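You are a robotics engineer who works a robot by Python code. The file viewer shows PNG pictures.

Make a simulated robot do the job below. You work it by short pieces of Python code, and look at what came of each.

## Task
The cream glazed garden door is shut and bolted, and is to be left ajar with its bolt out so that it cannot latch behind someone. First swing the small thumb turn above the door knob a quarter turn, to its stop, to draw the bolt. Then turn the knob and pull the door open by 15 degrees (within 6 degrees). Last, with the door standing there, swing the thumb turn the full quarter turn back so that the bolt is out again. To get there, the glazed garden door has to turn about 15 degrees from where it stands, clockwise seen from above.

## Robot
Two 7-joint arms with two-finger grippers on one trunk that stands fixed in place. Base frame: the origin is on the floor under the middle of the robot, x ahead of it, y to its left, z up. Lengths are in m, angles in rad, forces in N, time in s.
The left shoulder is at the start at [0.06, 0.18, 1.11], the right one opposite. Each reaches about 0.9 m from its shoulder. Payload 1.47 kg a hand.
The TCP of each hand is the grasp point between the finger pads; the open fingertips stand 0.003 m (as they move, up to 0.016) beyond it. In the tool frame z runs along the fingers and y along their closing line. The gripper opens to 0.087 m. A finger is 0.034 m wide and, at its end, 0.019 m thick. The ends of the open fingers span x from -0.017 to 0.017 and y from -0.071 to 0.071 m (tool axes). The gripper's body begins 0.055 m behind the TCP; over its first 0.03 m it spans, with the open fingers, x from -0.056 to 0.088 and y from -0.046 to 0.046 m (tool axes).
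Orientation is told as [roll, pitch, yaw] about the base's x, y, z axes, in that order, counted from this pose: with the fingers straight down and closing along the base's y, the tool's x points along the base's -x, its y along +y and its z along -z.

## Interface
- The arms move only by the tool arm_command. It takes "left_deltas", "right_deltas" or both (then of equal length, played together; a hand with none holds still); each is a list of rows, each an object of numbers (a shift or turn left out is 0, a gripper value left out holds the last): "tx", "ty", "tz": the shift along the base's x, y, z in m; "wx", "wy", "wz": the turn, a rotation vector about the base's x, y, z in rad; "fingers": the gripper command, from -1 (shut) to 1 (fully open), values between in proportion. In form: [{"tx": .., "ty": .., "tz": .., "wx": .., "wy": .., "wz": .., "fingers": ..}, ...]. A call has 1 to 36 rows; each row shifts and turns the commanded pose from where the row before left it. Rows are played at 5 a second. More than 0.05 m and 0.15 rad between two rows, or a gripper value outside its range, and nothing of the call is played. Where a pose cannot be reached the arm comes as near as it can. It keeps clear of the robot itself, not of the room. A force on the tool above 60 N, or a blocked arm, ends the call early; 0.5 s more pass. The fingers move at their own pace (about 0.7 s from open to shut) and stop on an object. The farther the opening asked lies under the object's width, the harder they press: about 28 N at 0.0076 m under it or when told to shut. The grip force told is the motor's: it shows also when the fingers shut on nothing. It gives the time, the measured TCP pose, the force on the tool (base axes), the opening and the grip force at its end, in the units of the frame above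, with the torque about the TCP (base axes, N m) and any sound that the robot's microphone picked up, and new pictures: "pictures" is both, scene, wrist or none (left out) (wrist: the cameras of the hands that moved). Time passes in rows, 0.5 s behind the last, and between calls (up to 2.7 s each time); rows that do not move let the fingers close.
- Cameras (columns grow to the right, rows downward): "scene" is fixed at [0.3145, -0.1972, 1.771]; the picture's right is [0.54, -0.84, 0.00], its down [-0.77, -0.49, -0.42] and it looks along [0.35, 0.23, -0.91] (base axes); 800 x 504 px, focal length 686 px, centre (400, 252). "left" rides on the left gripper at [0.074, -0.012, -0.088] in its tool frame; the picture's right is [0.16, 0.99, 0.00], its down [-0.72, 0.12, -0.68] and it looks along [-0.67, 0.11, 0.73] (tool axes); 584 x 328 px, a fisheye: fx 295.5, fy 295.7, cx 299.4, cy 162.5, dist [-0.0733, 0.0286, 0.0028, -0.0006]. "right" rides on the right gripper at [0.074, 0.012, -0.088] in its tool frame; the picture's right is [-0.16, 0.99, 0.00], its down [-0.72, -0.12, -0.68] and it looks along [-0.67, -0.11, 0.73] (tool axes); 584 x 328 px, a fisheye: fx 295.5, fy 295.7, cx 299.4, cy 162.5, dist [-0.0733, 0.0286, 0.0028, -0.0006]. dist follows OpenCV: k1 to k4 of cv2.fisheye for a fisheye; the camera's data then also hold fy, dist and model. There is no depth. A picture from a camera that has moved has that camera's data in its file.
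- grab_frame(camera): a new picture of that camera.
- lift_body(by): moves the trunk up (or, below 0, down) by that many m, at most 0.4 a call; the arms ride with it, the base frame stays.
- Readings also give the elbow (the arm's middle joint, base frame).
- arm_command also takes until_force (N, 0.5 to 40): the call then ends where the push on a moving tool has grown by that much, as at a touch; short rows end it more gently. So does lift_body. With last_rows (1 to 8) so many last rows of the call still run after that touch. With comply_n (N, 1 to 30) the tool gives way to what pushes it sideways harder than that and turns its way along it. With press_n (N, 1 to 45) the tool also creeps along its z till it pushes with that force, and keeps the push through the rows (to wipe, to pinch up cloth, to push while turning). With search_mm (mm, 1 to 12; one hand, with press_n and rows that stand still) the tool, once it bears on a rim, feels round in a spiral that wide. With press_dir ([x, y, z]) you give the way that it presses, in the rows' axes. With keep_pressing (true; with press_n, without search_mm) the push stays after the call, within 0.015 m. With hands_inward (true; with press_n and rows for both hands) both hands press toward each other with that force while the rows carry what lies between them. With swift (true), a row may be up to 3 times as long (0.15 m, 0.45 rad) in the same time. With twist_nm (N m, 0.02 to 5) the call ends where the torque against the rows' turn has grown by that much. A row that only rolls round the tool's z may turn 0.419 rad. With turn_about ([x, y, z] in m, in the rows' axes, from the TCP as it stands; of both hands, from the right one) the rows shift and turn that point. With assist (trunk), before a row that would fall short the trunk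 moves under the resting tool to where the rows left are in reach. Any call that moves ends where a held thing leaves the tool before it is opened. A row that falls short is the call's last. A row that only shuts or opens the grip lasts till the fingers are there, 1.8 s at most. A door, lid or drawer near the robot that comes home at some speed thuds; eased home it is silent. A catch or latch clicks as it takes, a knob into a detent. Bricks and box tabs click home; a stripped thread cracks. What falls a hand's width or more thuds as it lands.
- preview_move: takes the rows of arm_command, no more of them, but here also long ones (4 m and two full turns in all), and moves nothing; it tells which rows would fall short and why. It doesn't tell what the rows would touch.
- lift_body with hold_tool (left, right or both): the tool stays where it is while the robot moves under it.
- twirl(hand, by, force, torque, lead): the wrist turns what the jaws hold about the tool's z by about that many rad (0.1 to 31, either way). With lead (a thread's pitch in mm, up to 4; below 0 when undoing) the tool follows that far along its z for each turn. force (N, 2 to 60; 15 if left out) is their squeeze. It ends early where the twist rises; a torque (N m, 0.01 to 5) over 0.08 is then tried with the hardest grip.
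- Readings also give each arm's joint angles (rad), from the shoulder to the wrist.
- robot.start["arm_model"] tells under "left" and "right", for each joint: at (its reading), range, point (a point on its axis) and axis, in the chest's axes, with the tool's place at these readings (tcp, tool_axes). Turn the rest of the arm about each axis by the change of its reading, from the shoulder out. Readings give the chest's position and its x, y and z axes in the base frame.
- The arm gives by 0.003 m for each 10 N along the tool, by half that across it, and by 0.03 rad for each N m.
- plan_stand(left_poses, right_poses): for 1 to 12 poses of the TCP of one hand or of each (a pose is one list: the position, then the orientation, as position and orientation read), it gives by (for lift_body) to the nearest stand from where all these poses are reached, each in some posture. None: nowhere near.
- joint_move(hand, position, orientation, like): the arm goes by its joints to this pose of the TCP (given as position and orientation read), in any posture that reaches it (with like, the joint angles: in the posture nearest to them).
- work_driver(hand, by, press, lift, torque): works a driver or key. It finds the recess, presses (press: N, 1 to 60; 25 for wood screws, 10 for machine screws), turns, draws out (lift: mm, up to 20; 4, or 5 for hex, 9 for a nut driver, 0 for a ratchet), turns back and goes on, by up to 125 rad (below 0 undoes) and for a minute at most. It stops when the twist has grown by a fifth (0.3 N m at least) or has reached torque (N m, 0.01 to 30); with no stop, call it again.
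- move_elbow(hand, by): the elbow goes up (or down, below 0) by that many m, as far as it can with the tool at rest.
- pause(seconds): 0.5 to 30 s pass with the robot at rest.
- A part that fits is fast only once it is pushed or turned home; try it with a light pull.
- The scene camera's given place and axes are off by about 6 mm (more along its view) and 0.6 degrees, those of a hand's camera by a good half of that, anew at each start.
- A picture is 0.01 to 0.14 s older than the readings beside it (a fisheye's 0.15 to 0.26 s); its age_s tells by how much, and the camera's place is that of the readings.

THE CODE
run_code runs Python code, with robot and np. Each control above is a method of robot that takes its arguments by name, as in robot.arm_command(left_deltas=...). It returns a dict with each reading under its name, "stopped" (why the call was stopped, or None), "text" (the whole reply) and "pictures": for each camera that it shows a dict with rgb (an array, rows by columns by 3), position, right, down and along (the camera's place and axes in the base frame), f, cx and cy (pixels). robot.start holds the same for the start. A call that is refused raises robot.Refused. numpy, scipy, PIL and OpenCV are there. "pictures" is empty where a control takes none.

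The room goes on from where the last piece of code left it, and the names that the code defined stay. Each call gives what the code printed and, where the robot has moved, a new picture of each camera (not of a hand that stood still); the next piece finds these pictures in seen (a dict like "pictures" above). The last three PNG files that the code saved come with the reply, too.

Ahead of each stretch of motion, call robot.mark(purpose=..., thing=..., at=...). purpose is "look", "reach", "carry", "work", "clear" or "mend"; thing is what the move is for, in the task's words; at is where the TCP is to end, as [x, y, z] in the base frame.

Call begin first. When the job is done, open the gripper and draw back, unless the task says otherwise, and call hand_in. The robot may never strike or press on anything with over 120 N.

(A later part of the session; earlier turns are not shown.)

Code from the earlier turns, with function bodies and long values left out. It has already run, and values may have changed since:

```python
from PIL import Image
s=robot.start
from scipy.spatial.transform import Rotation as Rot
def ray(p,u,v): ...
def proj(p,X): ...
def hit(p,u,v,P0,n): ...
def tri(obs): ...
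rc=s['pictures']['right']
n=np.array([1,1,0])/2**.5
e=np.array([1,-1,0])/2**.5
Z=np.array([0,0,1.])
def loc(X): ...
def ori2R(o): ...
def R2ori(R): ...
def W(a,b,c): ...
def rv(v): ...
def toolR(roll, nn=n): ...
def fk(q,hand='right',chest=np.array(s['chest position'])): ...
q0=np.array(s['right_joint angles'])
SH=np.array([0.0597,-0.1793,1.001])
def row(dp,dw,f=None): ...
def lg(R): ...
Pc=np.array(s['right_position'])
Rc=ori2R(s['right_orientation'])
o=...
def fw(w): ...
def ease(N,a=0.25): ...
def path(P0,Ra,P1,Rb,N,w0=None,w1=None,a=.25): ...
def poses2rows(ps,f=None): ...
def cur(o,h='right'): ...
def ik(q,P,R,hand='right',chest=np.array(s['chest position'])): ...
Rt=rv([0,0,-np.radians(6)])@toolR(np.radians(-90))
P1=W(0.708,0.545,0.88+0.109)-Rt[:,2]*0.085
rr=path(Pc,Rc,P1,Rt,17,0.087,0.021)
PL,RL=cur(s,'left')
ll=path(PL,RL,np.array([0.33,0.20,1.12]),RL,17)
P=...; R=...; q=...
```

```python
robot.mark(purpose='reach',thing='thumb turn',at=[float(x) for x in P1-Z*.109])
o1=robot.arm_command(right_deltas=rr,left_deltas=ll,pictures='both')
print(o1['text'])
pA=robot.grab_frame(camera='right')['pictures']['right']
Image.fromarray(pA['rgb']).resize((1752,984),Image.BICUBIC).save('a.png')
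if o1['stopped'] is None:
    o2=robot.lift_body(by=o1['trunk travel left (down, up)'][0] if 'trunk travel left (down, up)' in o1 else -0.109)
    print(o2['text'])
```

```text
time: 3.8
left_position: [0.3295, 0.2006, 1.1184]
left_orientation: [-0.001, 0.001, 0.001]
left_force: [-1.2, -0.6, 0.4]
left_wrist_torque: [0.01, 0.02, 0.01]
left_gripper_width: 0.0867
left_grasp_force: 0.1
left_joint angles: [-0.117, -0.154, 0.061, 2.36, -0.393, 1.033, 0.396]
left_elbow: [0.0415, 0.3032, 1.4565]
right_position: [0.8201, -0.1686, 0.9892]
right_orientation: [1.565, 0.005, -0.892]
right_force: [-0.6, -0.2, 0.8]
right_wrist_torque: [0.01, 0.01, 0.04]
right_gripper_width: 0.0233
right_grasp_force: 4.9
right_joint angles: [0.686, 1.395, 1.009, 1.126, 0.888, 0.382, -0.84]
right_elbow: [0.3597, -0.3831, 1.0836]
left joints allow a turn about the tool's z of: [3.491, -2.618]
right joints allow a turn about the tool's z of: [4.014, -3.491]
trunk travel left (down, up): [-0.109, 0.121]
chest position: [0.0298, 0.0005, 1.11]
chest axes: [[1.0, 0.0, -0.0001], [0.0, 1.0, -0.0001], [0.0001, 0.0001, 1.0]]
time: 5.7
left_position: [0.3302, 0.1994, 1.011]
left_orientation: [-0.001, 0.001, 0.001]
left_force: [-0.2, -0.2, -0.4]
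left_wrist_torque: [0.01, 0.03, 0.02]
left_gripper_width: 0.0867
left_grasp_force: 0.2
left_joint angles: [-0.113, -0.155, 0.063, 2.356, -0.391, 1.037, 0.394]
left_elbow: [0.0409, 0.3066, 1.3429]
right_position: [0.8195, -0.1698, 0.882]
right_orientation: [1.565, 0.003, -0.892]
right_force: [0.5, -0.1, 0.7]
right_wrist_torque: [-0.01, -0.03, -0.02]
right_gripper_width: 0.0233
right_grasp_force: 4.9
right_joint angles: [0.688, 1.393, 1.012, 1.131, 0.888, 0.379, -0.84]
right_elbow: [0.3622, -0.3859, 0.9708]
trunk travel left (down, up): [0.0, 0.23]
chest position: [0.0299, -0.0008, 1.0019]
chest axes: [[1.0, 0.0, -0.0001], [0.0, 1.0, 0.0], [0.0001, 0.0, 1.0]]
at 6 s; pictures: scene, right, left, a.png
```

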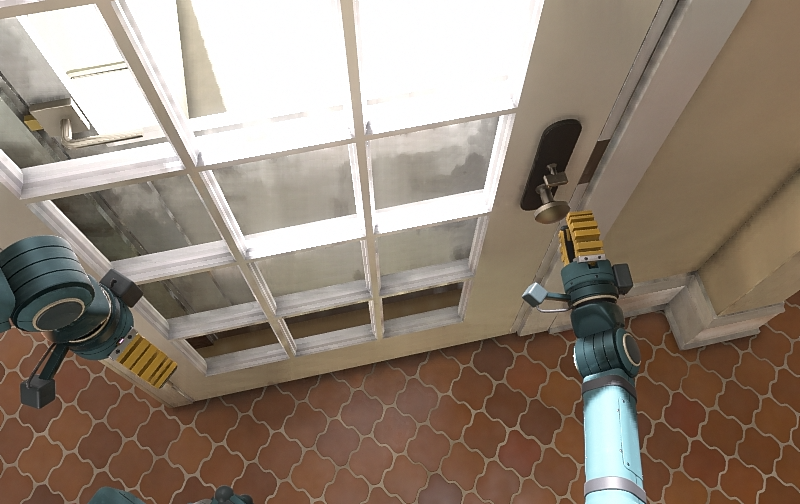

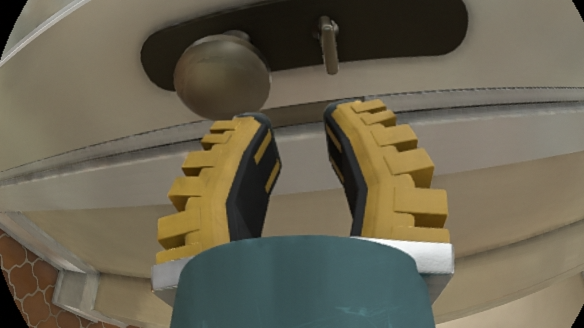

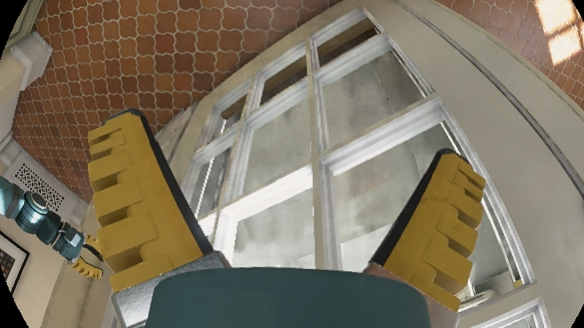

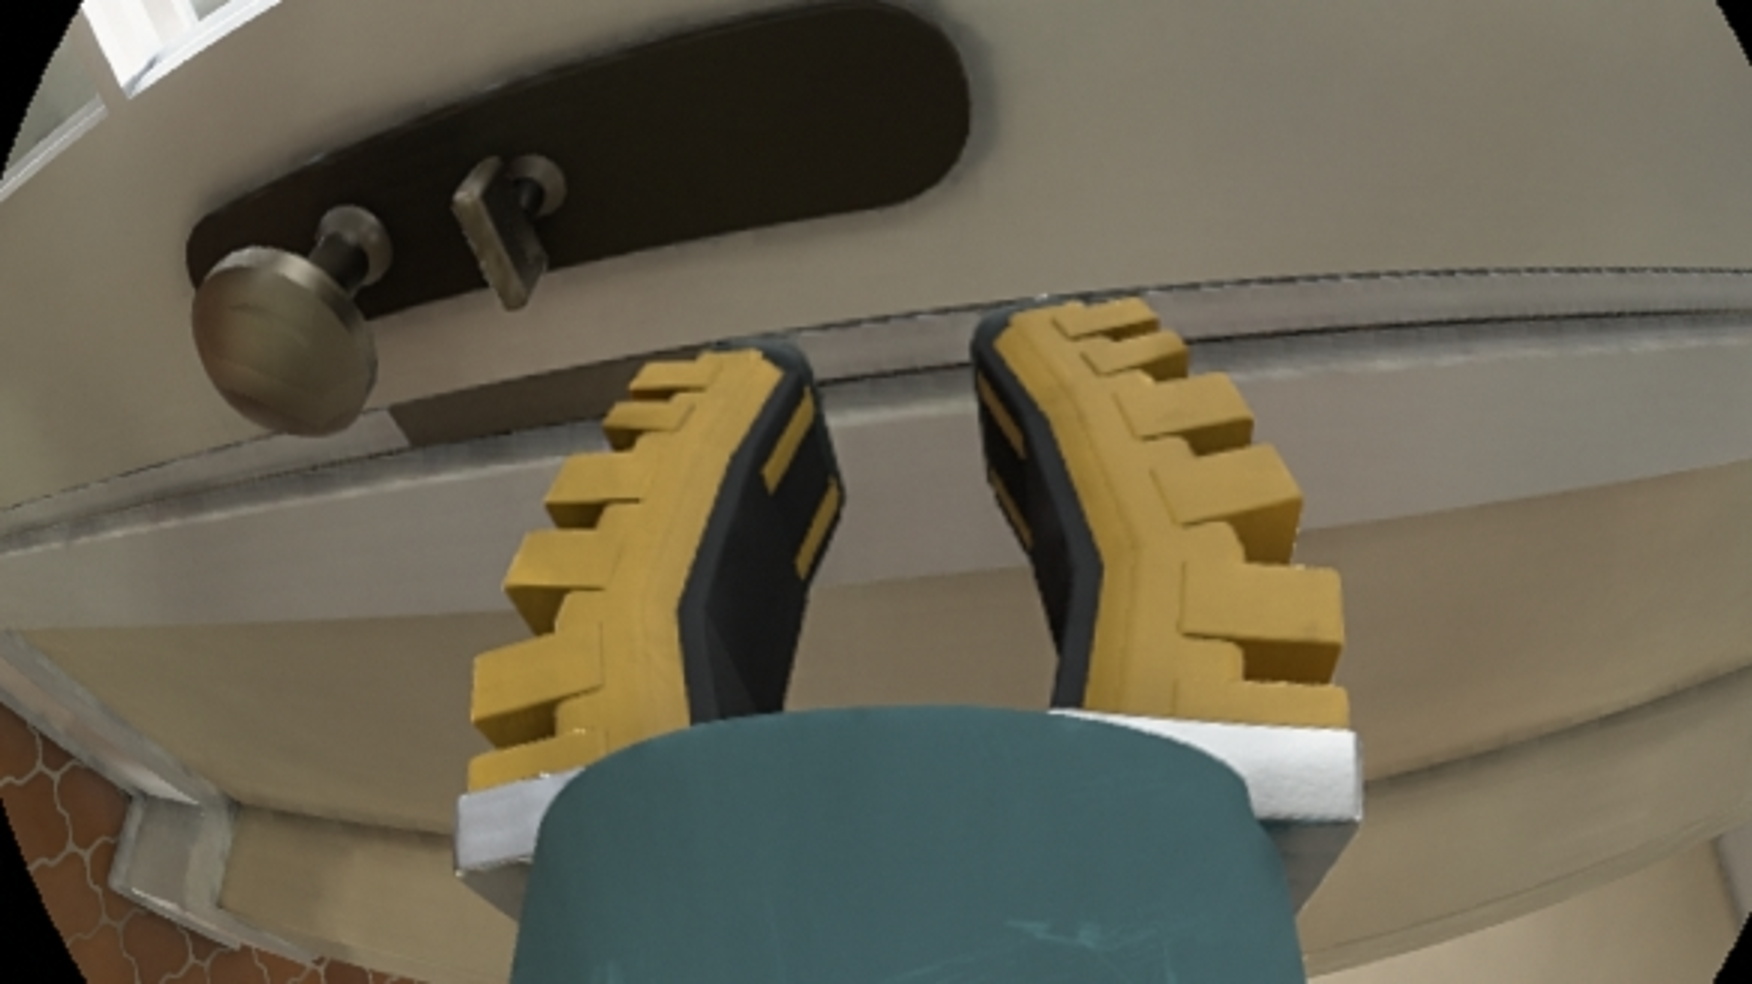

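```python
def avg(cam,N=4):
    ps=[robot.grab_frame(camera=cam)['pictures'][cam] for _ in range(N)]
    p=dict(ps[-1]);p['rgb']=np.mean([q['rgb'].astype(float) for q in ps],0).round().astype(np.uint8);return p
def crop(p,box,k,name,g=0.7):
    a=(255*(p['rgb']/255.)**g).astype(np.uint8)
    Image.fromarray(a).crop(box).resize(((box[2]-box[0])*k,(box[3]-box[1])*k),Image.BICUBIC).save(name)
pB=avg('right');sB=avg('scene')
crop(pA,(50,40,210,160),8,'a.png');crop(pB,(165,5,355,135),8,'b.png');crop(sB,(515,150,615,250),10,'c.png')
print(pA['position'],pB['position'])
```

```text
[ 0.7067 -0.1668  1.0024] [ 0.7038 -0.1676  0.8942]
at 6 s; pictures: a.png, b.png, c.png
```

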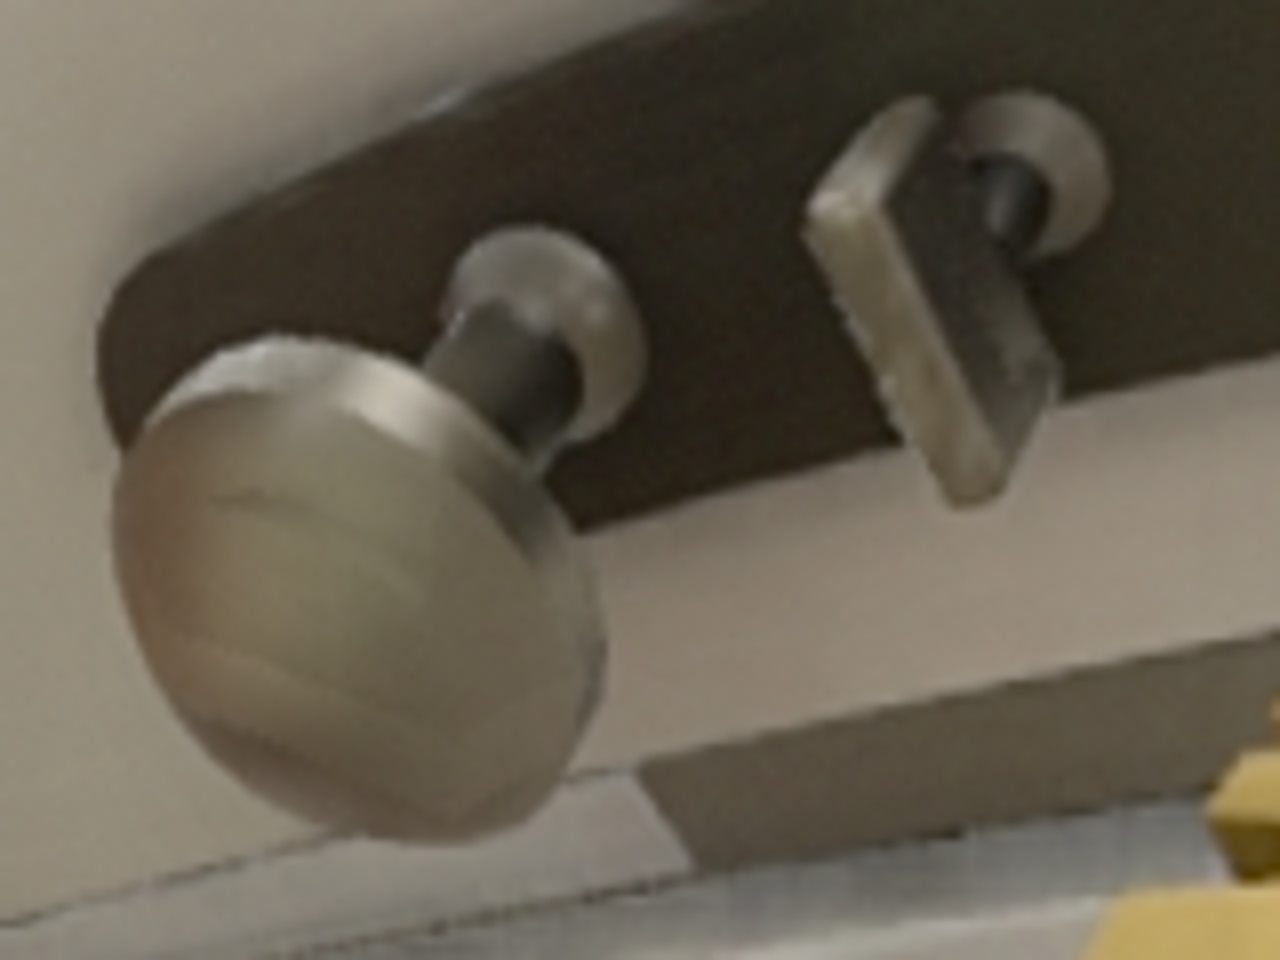

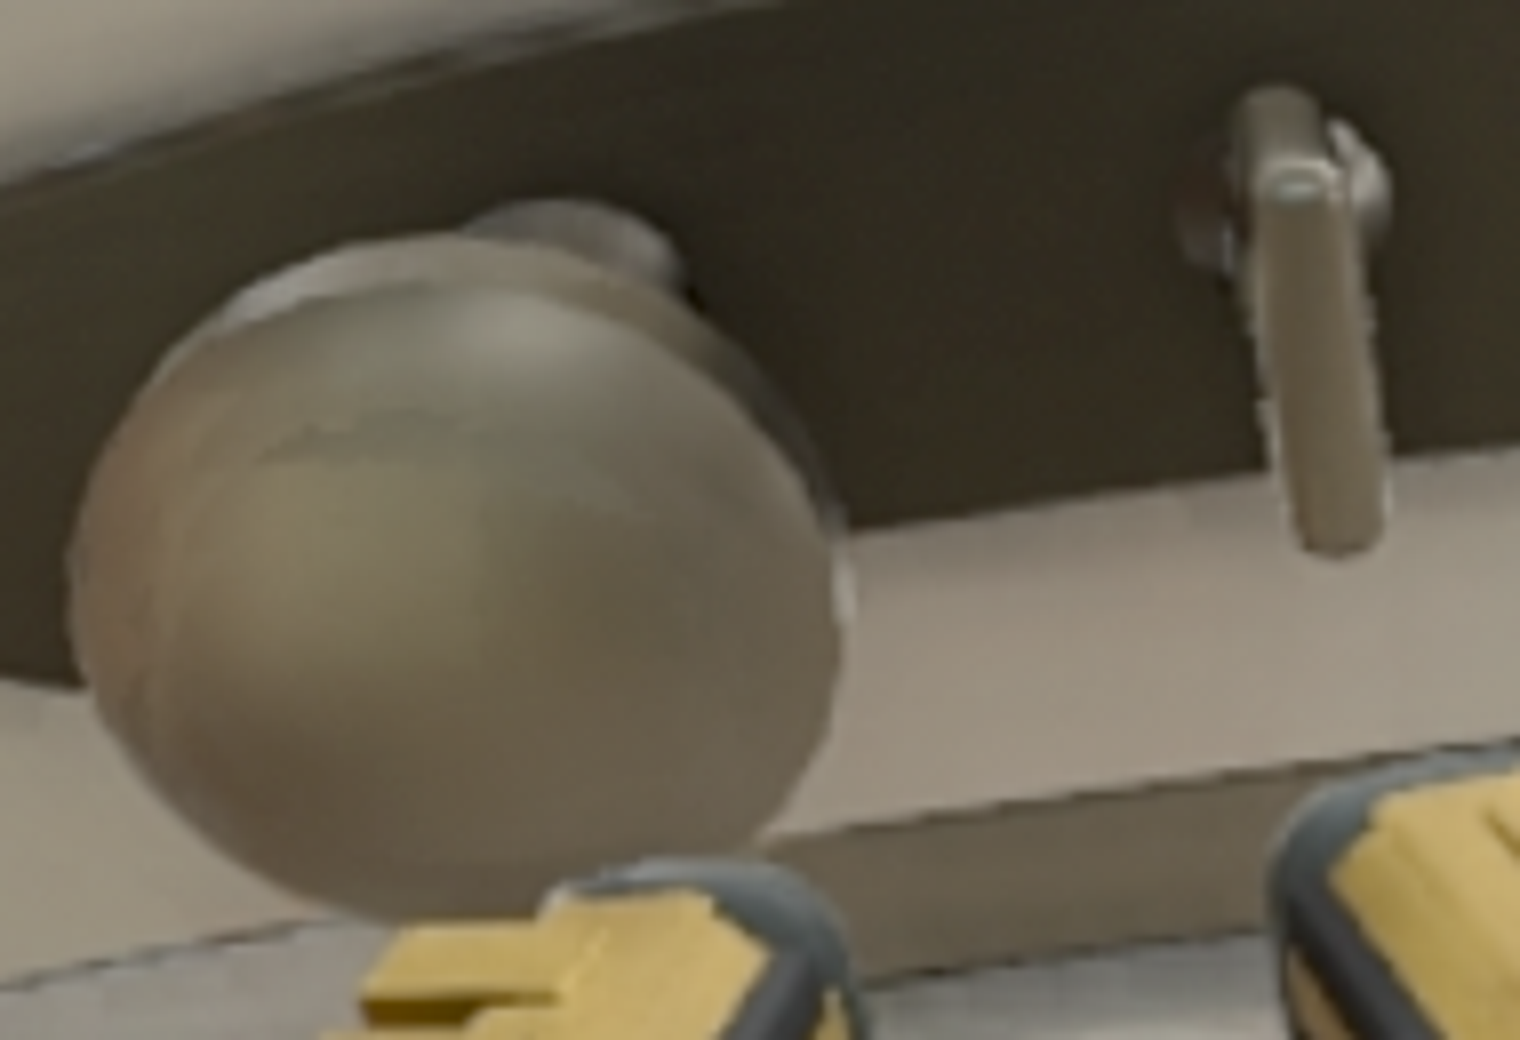

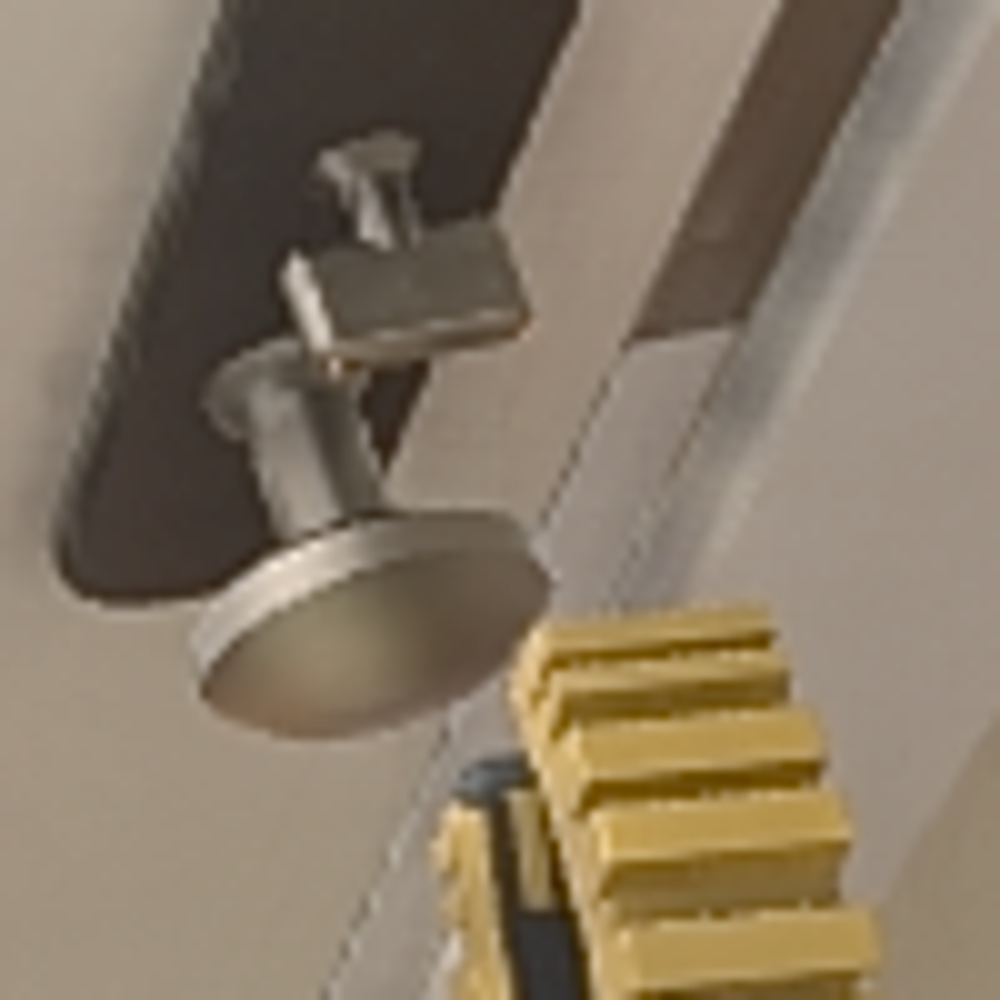

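```python
A_=lambda u,v:(pA,50+u/8,40+v/8)
B_=lambda u,v:(pB,165+u/8,5+v/8)
S_=lambda u,v:(sB,515+u/10,150+v/10)
for nm,a,b,c in [('front-left',(840,208),(1297,183),(332,360)),('front-right',(975,500),(1340,550),(527,322)),('back-left',(915,100),(1277,90),(285,262)),('collar',(1030,172),(1282,198),(372,160))]:
    X,r=tri([A_(*a),B_(*b)]);print(nm,loc(X),r, proj(sB,X)-S_(*c)[1:])
    X,r=tri([A_(*a),B_(*b),S_(*c)]);print('   3:',loc(X),r)
from scipy.optimize import least_squares
rimA=[(150,425),(200,398),(280,390),(360,415),(440,465),(510,540),(560,630),(575,720)]
rimB=[(200,345),(300,298),(420,280),(540,290),(640,330),(740,410),(805,510),(835,620)]
rimS=[(200,685),(240,630),(320,580),(400,555),(480,545),(535,560)]
def fitc(obs):
    def f(x):
        C=W(*x[:3]);return [np.linalg.norm(hit(p,u,v,C,n)-C)-x[3] for p,u,v in obs]
    r=least_squares(f,[0.708,0.53,0.82,0.028]);return r.x,r.fun
print(fitc([A_(*p) for p in rimA]+[B_(*p) for p in rimB]))
print(fitc([A_(*p) for p in rimA]+[B_(*p) for p in rimB]+[S_(*p) for p in rimS]))
P,R=cur(o2)
print(loc(P), R.T@(pB['position']-P), cur(o1)[1].T@(pA['position']-cur(o1)[0]))
print(o1['pictures']['right']['position'])
for sy in (1,-1):
  for sx in (1,-1):
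    X=P+R@[sx*0.017,sy*0.0117,0.015];print(sx,sy,(proj(sB,X)-[515,150])*10,(proj(pB,X)-[165,5])*8)
```

```text
front-left [0.6823 0.534  0.9016] [array([-0.1026, -0.4369]), array([0.0884, 0.4945])] [-1.535  -0.3738]
   3: [0.6827 0.5333 0.9018] [array([0.0383, 0.6597]), array([0.6855, 1.6665]), array([-1.0417, -0.0937])]
front-right [0.7128 0.5329 0.9013] [array([0.0388, 0.2317]), array([-0.0315, -0.259 ])] [-0.9391  0.215 ]
   3: [0.7134 0.5332 0.9012] [array([0.4669, 0.705 ]), array([-0.0666,  0.3766]), array([-0.5911, -0.0123])]
back-left [0.6816 0.5513 0.9019] [array([-0.1788, -0.7402]), array([0.1485, 0.8279])] [-0.8438 -0.5522]
   3: [0.6816 0.5504 0.9021] [array([-0.3749, -0.0914]), array([0.6535, 1.394 ]), array([-0.5765, -0.0931])]
collar [0.6976 0.5657 0.9017] [array([-0.2373, -1.0427]), array([0.204 , 1.1488])] [-2.1728 -0.4154]
   3: [0.6983 0.5648 0.902 ] [array([0.0389, 0.2727]), array([0.8336, 2.5507]), array([-1.4711, -0.1046])]
(array([0.698 , 0.5184, 0.8376, 0.0279]), array([-0.0005, -0.0005, -0.0001, -0.    ,  0.0001, -0.    , -0.    ,
       -0.0001,  0.0005,  0.0002,  0.    ,  0.0003,  0.0002, -0.0001,
       -0.0002,  0.0001]))
(array([0.6978, 0.5166, 0.8386, 0.0281]), array([-0.0004, -0.0001,  0.0007,  0.0009,  0.001 ,  0.0007,  0.0004,
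       -0.0002,  0.0009,  0.0006,  0.0003,  0.0004,  0.0001, -0.0005,
       -0.0009, -0.0009, -0.0014, -0.0015, -0.0003, -0.0003,  0.0003,
        0.0002]))
[0.6995 0.4594 0.882 ] [ 0.0744  0.0115 -0.0887] [ 0.0727  0.0123 -0.0872]
[ 0.7067 -0.1668  1.0024]
1 1 [442.0065 721.2654] [1253.9117  678.0085]
-1 1 [673.6266 697.9827] [1320.0645 1185.1111]
1 -1 [408.2024 795.3585] [795.7319 744.1421]
-1 -1 [635.0235 772.4391] [ 926.7986 1233.3863]
at 6 s; pictures: none, as the robot has not moved
```

```python
pB=avg('right',8);sB=avg('scene',8)
crop(pB,(210,90,390,250),8,'a.png',0.5);crop(sB,(515,195,645,335),9,'b.png',0.7)
lB=avg('left',8);crop(lB,(30,190,150,310),9,'c.png',0.8)
```

```text
at 6 s; pictures: a.png, b.png, c.png
```

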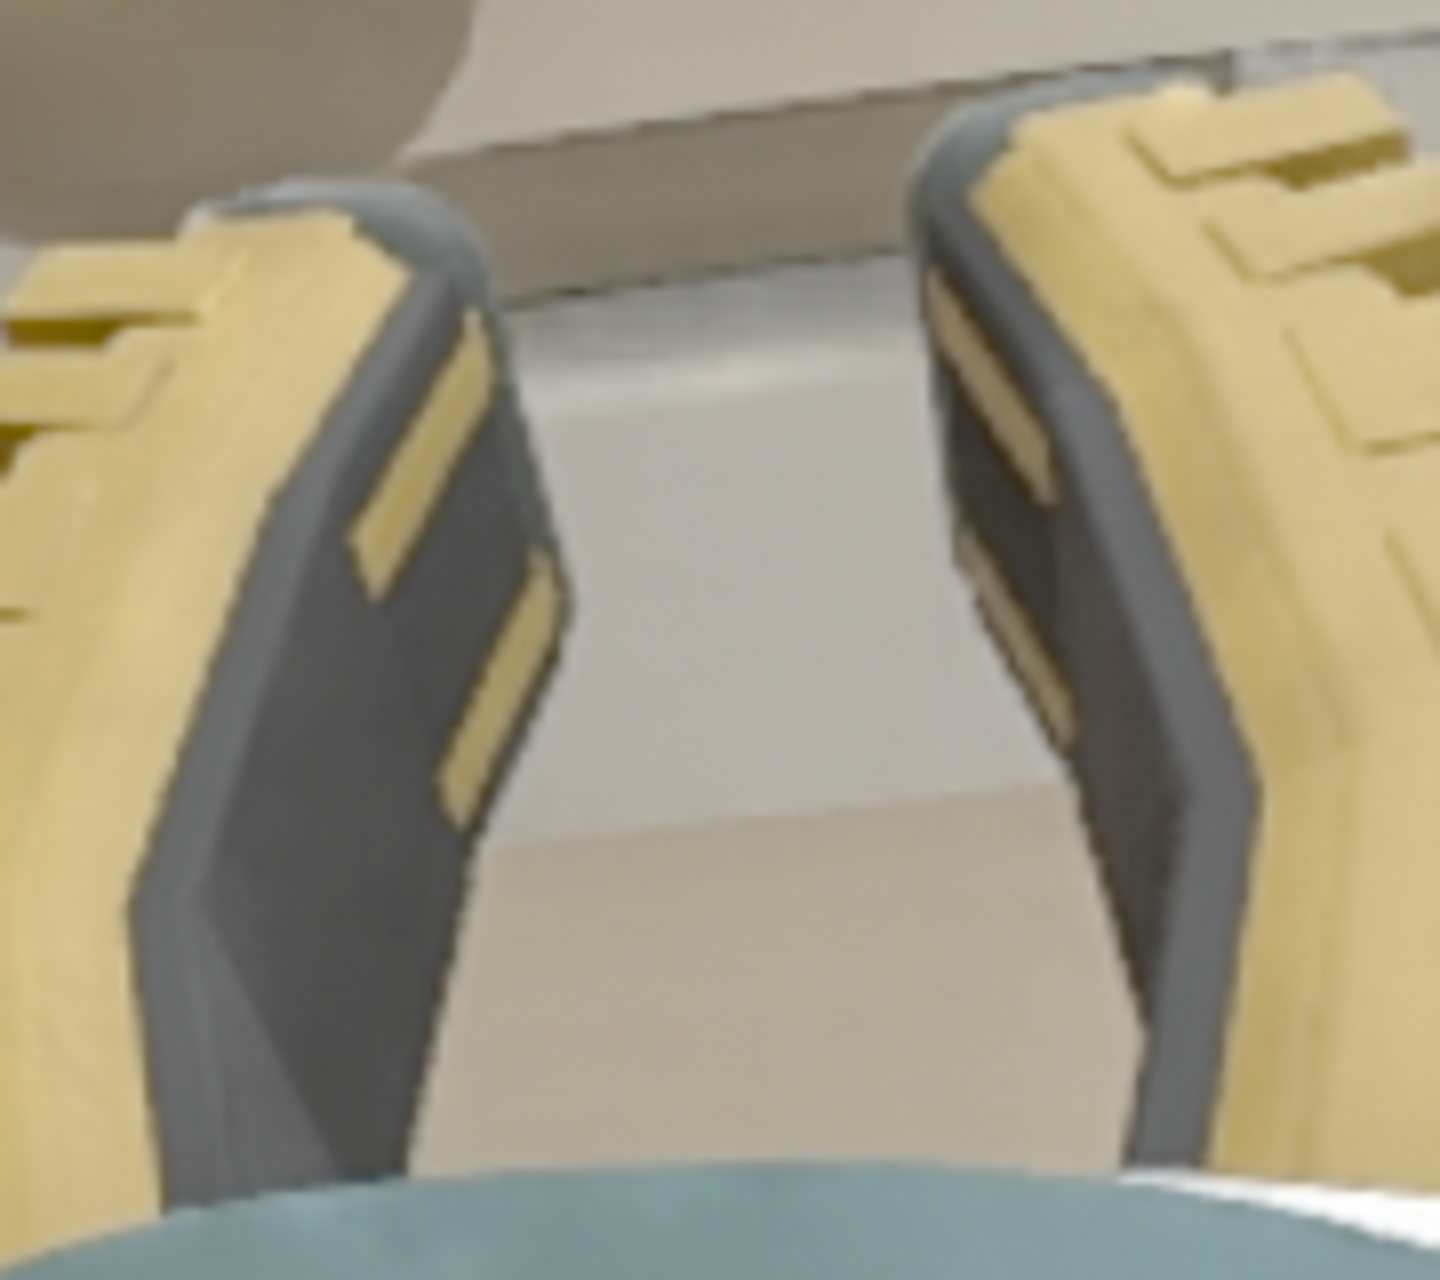

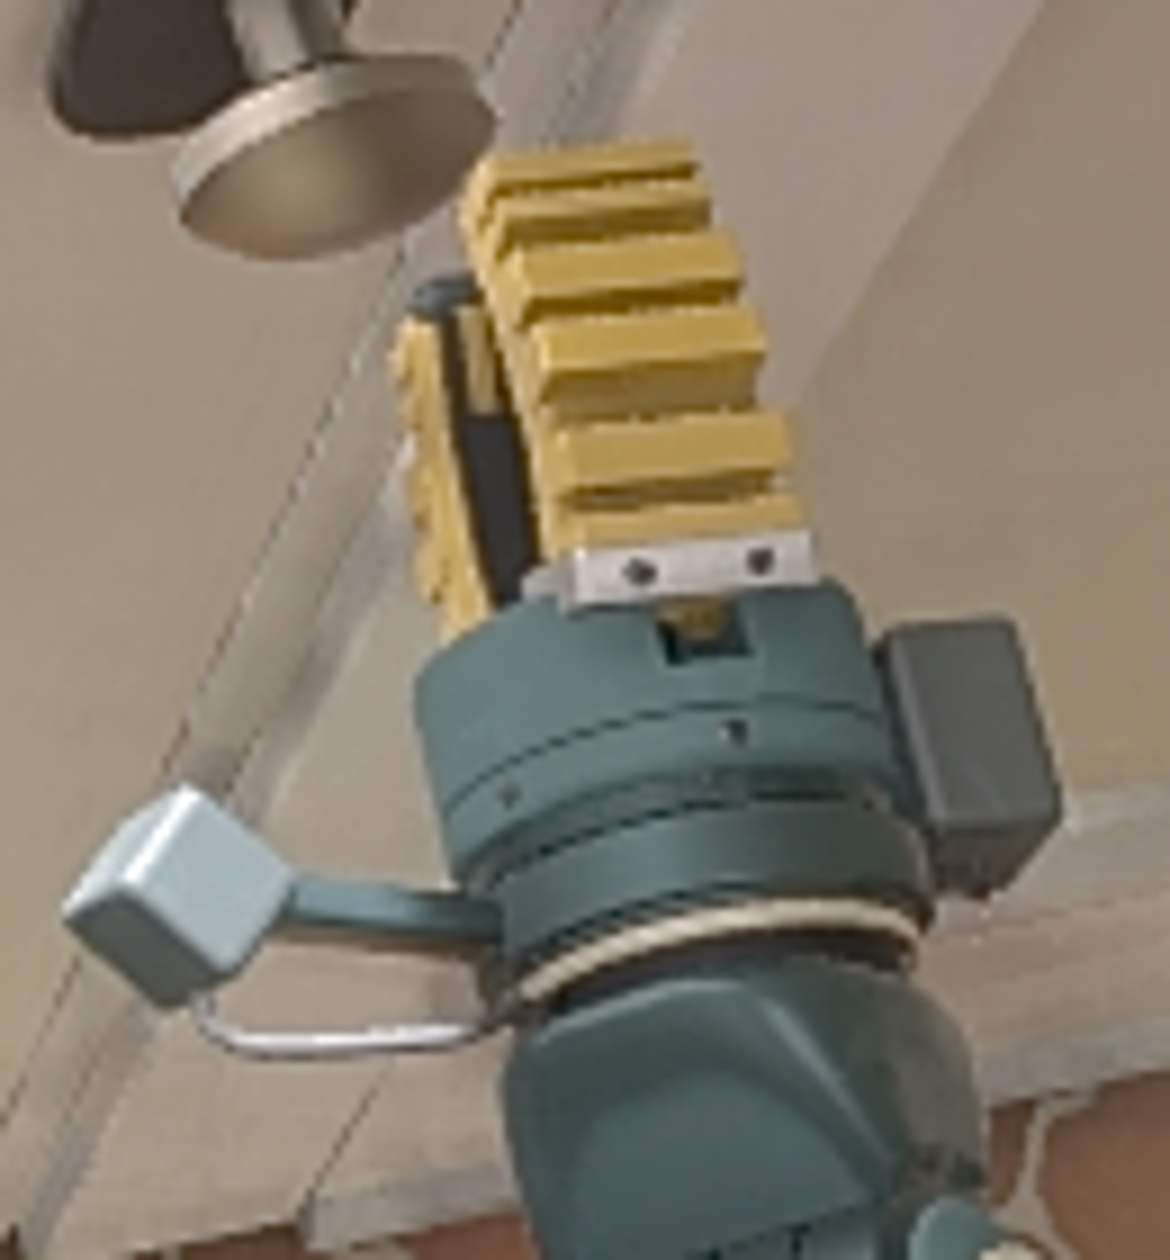

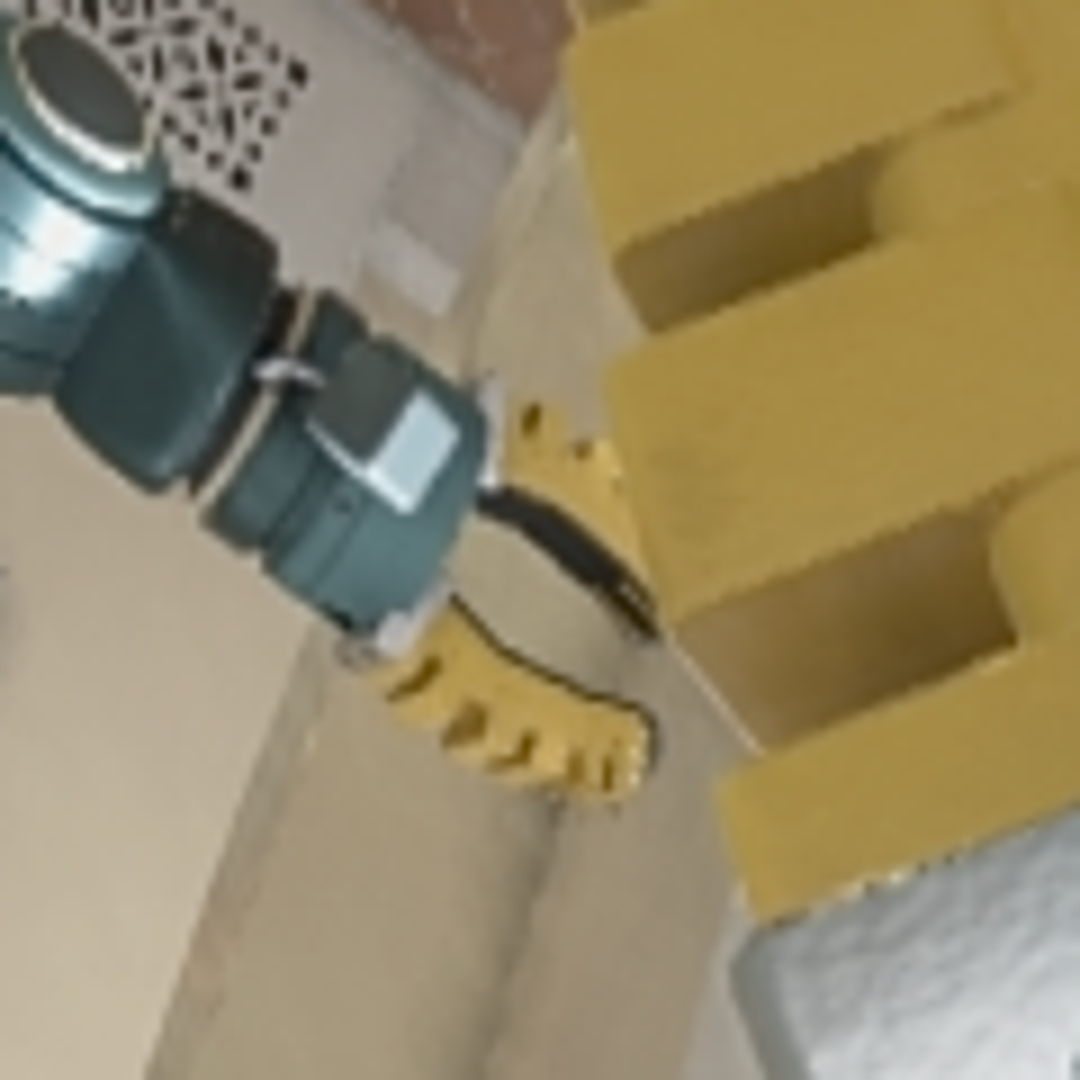

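```python
def unit(v): v=np.array(v,float);return v/np.linalg.norm(v)
P,R=cur(o2)
# camera in tool frame, averaged over readings
Ms=[]
for oo,pp in ((s,rc),(o1,pA),(o2,pB)):
    Ms.append(cur(oo)[1].T@np.c_[pp['right'],pp['down'],pp['along']])
print(Ms)
M=Rot.from_matrix(np.array(Ms)).mean().as_matrix()
ct=dict(pB);ct.update(position=np.array([0.074,0.012,-0.088]),right=M[:,0],down=M[:,1],along=M[:,2])
lo=[(472,312),(495,372),(350,542),(376,600),(540,545),(560,592),(438,782),(460,830)]
up=[(930,265),(935,325),(1050,445),(1052,507),(962,520),(965,560),(1073,705),(1072,750)]
for a,b in zip(lo,up):
    o,d1=ray(ct,210+a[0]/8,90+a[1]/8);o,d2=ray(ct,210+b[0]/8,90+b[1]/8)
    t=np.linalg.lstsq(np.c_[-d1,d2],[0,0.0233,0],rcond=None)[0]
    print(o+t[0]*d1,o+t[1]*d2, ' slope x/z',d1[0]/d1[2],d2[0]/d2[2],' y/z',d1[1]/d1[2],d2[1]/d2[2])
```

```text
[array([[-0.158 , -0.724 , -0.6714],
       [ 0.9874, -0.1166, -0.1066],
       [-0.0011, -0.6797,  0.7334]]), array([[-0.1582, -0.7238, -0.6716],
       [ 0.9874, -0.1177, -0.1055],
       [-0.0028, -0.6799,  0.7333]]), array([[-0.1588, -0.7238, -0.6715],
       [ 0.9873, -0.1195, -0.1048],
       [-0.0043, -0.6796,  0.7336]])]
[ 0.0059 -0.0112  0.0086] [0.0053 0.0121 0.0082]  slope x/z -0.7052006533543427 -0.7137499234010668  y/z -0.23995468657015587 0.001090898216986678
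[ 0.0004 -0.0113  0.0106] [0.     0.012  0.0103]  slope x/z -0.7464389513201555 -0.7529184607084006  y/z -0.23656519600206785 -0.0003243177703641378
[ 0.0245 -0.0081 -0.0299] [ 0.0247  0.0152 -0.0297]  slope x/z -0.8525430211625487 -0.844875281306215  y/z -0.34607154269890655 0.05480802151451282
[ 0.0211 -0.0082 -0.0292] [ 0.0214  0.0151 -0.0289]  slope x/z -0.899348304420847 -0.8906222333128458  y/z -0.34274820038421533 0.052932851188419894
[-0.0106 -0.0111  0.0089] [-0.0116  0.0121  0.008 ]  slope x/z -0.8726379387882043 -0.8923062558051656  y/z -0.2383259692812064 0.0012316138649650032
[-0.0162 -0.0112  0.0111] [-0.0169  0.012   0.0105]  slope x/z -0.9104288631896886 -0.9231713221780397  y/z -0.23445045089528385 0.00022508502387216033
[ 0.0124 -0.008  -0.0299] [ 0.0126  0.0153 -0.0297]  slope x/z -1.0590993258067332 -1.0540276804390811  y/z -0.3444661662439187 0.05608710265839486
[ 0.0088 -0.0081 -0.0291] [ 0.0091  0.0152 -0.0287]  slope x/z -1.1062280662468764 -1.0946068972603331  y/z -0.34152133673034557 0.05342133028809631
at 6 s; pictures: none, as the robot has not moved
```

```python
ribU=[(1138,297),(1160,320),(1178,335),(1190,350),(1225,372),(1252,415),(1270,443),(1302,495),(1338,570),(1343,645)]
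ribL=[(645,363),(628,388),(613,403),(603,428),(568,455),(545,497),(525,533),(503,585),(475,660),(470,720)]
sN=[(492,158),(497,182),(502,203),(505,218),(518,252),(528,298),(540,327),(548,372),(565,430),(572,485)]
sF=[(690,140),(695,163),(703,183),(708,200),(733,230),(742,275),(757,303),(765,350),(788,408),(795,462)]
S9=lambda p:np.array([515+p[0]/9,195+p[1]/9])
def adj(p,dp,dw):
    q=dict(p);Rr=rv(dw);q['position']=p['position']+dp
    for k in('right','down','along'):q[k]=Rr@p[k]
    return q
def handcam(c,P,R):
    q=dict(c);q['position']=P+R@c['position']
    for k in('right','down','along'):q[k]=R@c[k]
    return q
PA,RA=cur(o1);PB,RB=cur(o2)
pad=[((840,208),(1297,183),(332,360)),((975,500),(1340,550),(527,322)),((915,100),(1277,90),(285,262))]
def res(x):
    c=adj(ct,x[0:3],x[3:6]);S=adj(sB,x[6:9],x[9:12])
    r=list(x[0:3]/0.002)+list(x[3:6]/0.004)+list(x[6:9]/0.005)+list(x[9:12]/0.007)+list(x[12:15]/0.001)
    cA=handcam(c,PA+x[12:15],RA);cB=handcam(c,PB,RB)
    k=15
    for i in range(10):
        hx,y,z=x[k:k+3];k+=3
        r+=list(proj(c,[hx,y,z])-np.array(ribU[i])/3)+list(proj(c,[hx,-y,z])-np.array(ribL[i])/3)
        r+=list((proj(S,PB+RB@[hx,y,z])-S9(sN[i]))/.6)+list((proj(S,PB+RB@[-hx,y,z])-S9(sF[i]))/.6)
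    a,b,y1,z1,y2,z2=x[k:k+6];k+=6
    pts=[(b,y1,z1),(a,y1,z1),(b,y2,z2),(a,y2,z2),(-a,y1,z1),(-b,y1,z1),(-a,y2,z2),(-b,y2,z2)]
    for p,l,u in zip(pts,lo,up):
        r+=list(proj(c,p)-[210+u[0]/8,90+u[1]/8])+list(proj(c,[p[0],-p[1],p[2]])-[210+l[0]/8,90+l[1]/8])
    r+=list((proj(S,PB+RB@[(a+b)/2,-y1,z1])-S9((468,308)))/.5)+list((proj(S,PB+RB@[(a+b)/2,-y2,z2])-S9((487,412)))/.5)
    for a_,b_,c_ in pad:
        X=W(*x[k:k+3]);k+=3
        r+=list(proj(cA,X)-A_(*a_)[1:])+list(proj(cB,X)-B_(*b_)[1:])+list((proj(S,X)-S_(*c_)[1:])/.7)
    C=W(*x[k:k+3]);rad=x[k+3]
    for cam,F,L in((cA,A_,rimA),(cB,B_,rimB),(S,S_,rimS)):
        r+=[(np.linalg.norm(hit(cam,*F(*p)[1:],C,n)-C)-rad)/0.001 for p in L]
    return np.array(r)
x0=np.r_[np.zeros(15),np.ravel([[0.017,0.04,0.01-0.006*i] for i in range(10)]),0.006,0.0095,0.011,0.003,0.015,-0.012,.682,.534,.901,.713,.534,.901,.682,.551,.901,.698,.518,.838,.028]
sol=least_squares(res,x0,x_scale=0.01);x=sol.x
sd=np.sqrt(np.diag(np.linalg.inv(sol.jac.T@sol.jac)))
print(np.sqrt(np.mean(sol.fun**2)));print(x[:15].reshape(-1,3));print(x[15:45].reshape(-1,3));print(x[45:51]);print(x[51:60].reshape(-1,3),sd[51:54]);print(x[60:])
ctc=adj(ct,x[0:3],x[3:6]);Sfix=(x[6:9].copy(),x[9:12].copy())
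```

```text
0.5090140113474484
[[ 0.005  -0.0001  0.0003]
 [ 0.003   0.0015 -0.0002]
 [-0.0038  0.002  -0.0018]
 [ 0.0017  0.0028  0.0018]
 [-0.0008 -0.001  -0.001 ]]
[[ 0.0161  0.0347  0.0133]
 [ 0.0157  0.0364  0.0082]
 [ 0.016   0.0376  0.0041]
 [ 0.0156  0.0384  0.0005]
 [ 0.0169  0.041  -0.0064]
 [ 0.0169  0.0418 -0.0145]
 [ 0.0171  0.0425 -0.0201]
 [ 0.0169  0.0432 -0.0281]
 [ 0.0169  0.0436 -0.0385]
 [ 0.017   0.0413 -0.0467]]
[ 0.0065  0.0102  0.0116  0.0095  0.0161 -0.0066]
[[0.6752 0.5304 0.9011]
 [0.7053 0.5301 0.9007]
 [0.6743 0.5475 0.9013]] [0.0007 0.0024 0.0005]
[0.6898 0.5138 0.8397 0.027 ]
at 6 s; pictures: none, as the robot has not moved
```

```python
def show(o,h='right'):
    P,R=cur(o,h);F=np.array(o[h+'_force']);T=np.array(o[h+'_wrist_torque'])
    print('t',o['time'],'stopped',o['stopped'],'| loc',loc(P),'F',loc(F),'T',loc(T),'w',o[h+'_gripper_width'],'g',o[h+'_grasp_force'],'q',o[h+'_joint angles'])
    for l in o['text'].split('\n'):
        if not l.startswith(('time','left','right_','trunk','chest')): print('   ',l)
alpha=np.radians(22)
Rg=rv(-e*alpha)@toolR(np.radians(-90))
print(Rg[:,2],Rg[:,1])
TTc=W(0.690,0.539,0.901)
Pg=TTc-Rg[:,2]*0.0095
Ppre=Pg-n*0.032+Z*0.0005
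P,R=cur(o2)
rr=path(P,R,Ppre,Rg,7,0.021,0.016)
print(robot.preview_move(right_deltas=rr)['text'])
assert Rg[2,2]<0
robot.mark(purpose='reach',thing='thumb turn',at=[float(v) for v in Pg])
o3=robot.arm_command(right_deltas=rr);show(o3)
print(loc(Ppre),lg(cur(o3)[1]@Rg.T))
pC=avg('right');crop(pC,(130,0,430,200),5,'a.png')
```

```text
[ 0.6556  0.6556 -0.3746] [0.2649 0.2649 0.9272]
every row is in reach
t 7.6 stopped None | loc [0.6915 0.4999 0.9041] F [-0.495  -0.0707 -0.7   ] T [-0.0071  0.0212  0.01  ] w 0.0184 g 4.6 q [0.298, 1.155, 0.4, 0.916, 0.702, 0.541, -0.141]
    right joints allow a turn about the tool's z of: [3.316, -3.665]
[0.69   0.4982 0.9051] [ 0.003  -0.0072  0.0044]
at 8 s; pictures: scene, right, a.png
```

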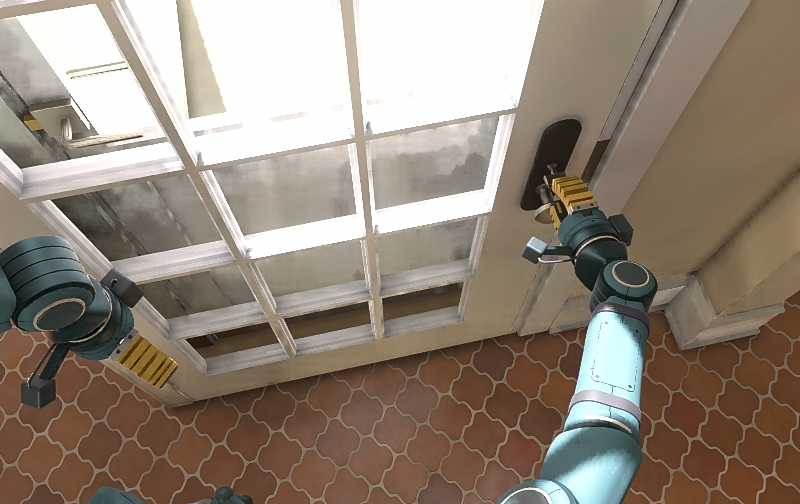

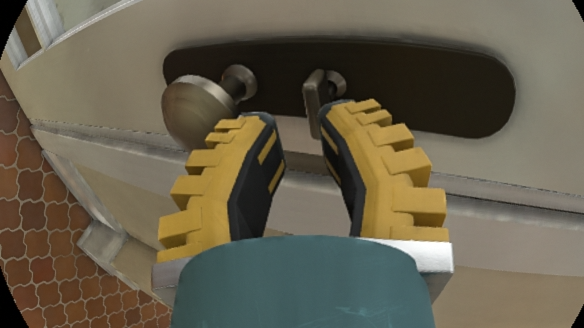

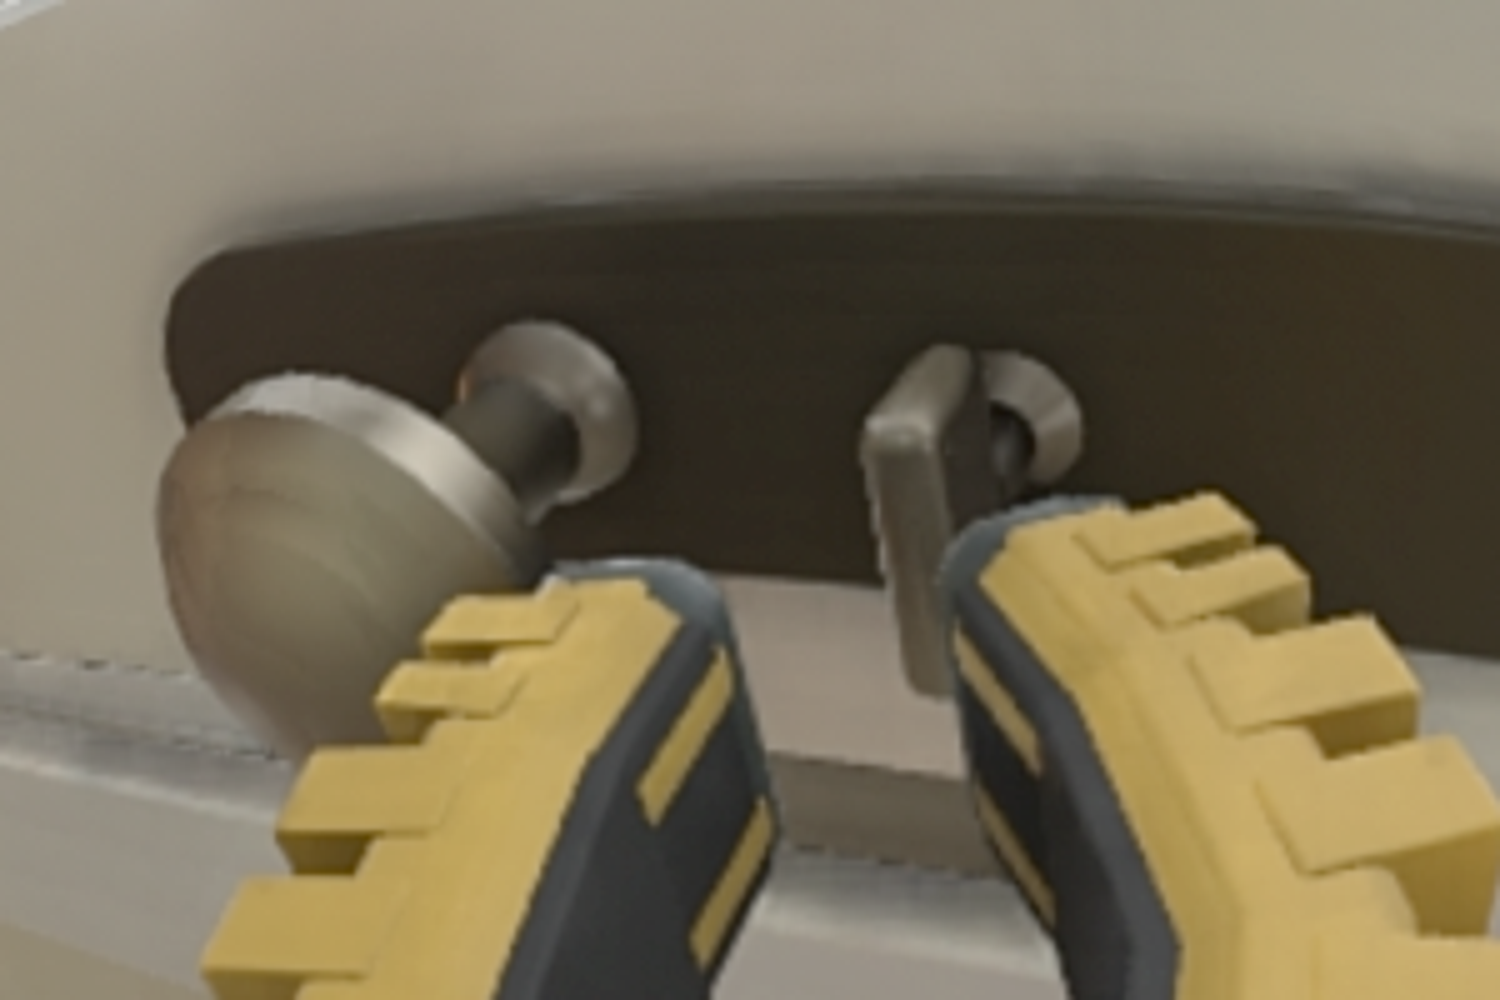

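```python
def toolpose(p):
    R=np.c_[p['right'],p['down'],p['along']]@M.T
    R=Rot.from_matrix(R).as_matrix()
    return p['position']-R@ct['position'],R
PC,RC=cur(o3)
print(loc(PC),loc(toolpose(pC)[0]),lg(toolpose(pC)[1]@Rg.T))
print(loc(PB),loc(toolpose(pB)[0]));print(loc(PA),loc(toolpose(pA)[0]))
for PP,RR in ((PC,RC),toolpose(pC)):
    cC=handcam(ctc,PP,RR)
    for X in x[51:60].reshape(-1,3): print((proj(cC,W(*X))-[130,0])*5)
    for (a_,b_,c_),d in zip(pad,[(900,435),(935,692),(948,348)]):
        X,r=tri([(handcam(ctc,PA+x[12:15],RA),*A_(*a_)[1:]),(handcam(ctc,PB,RB),*B_(*b_)[1:]),(cC,130+d[0]/5,d[1]/5)]);print(loc(X),r)
def overlay(p,cam,pts,box,k,name):
    from PIL import ImageDraw
    crop(p,box,k,name);I=Image.open(name);d=ImageDraw.Draw(I)
    for X in pts:
        u,v=(proj(cam,X)-box[:2])*k;d.ellipse((u-3,v-3,u+3,v+3),fill='red')
    I.save(name)
pts=[W(*X) for X in x[51:60].reshape(-1,3)]+[W(x[60]+x[63]*np.cos(t),x[61],x[62]+x[63]*np.sin(t)) for t in np.linspace(0,6.28,30)]
overlay(pC,cC,pts,(130,0,430,200),5,'a.png')
sC=avg('scene');overlay(sC,adj(sC,*Sfix),pts,(515,150,615,250),10,'b.png')
```

```text
[0.6915 0.4999 0.9041] [0.6916 0.498  0.9045] [ 0.0014 -0.0029  0.0046]
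[0.6995 0.4594 0.882 ] [0.6991 0.4587 0.8816]
[0.6991 0.4607 0.9892] [0.7005 0.4613 0.9895]
[921.8821 435.2959]
[954.5241 697.4381]
[978.8464 346.7358]
[0.6748 0.5296 0.9007] [array([-1.2884,  0.3944]), array([-0.7094,  0.1239]), array([2.7263, 0.0223])]
[0.7046 0.5292 0.9003] [array([-1.0274,  0.2517]), array([-0.9238, -0.4394]), array([2.3236, 0.837 ])]
[0.674  0.5462 0.9006] [array([-1.9709,  0.34  ]), array([-1.028 ,  0.4079]), array([3.9674, 0.1004])]
[925.1153 424.7508]
[957.6799 685.397 ]
[981.8078 338.2679]
[0.6748 0.529  0.9007] [array([-1.544 ,  0.9691]), array([-0.4732,  0.6389]), array([ 3.0672, -1.3137])]
[0.7045 0.5283 0.9004] [array([-1.3193,  0.894 ]), array([-0.5522,  0.1507]), array([ 2.6468, -0.6546])]
[0.674  0.5456 0.9007] [array([-2.2151,  0.8308]), array([-0.8645,  0.8325]), array([ 4.2924, -0.9844])]
at 8 s; pictures: a.png, b.png
```

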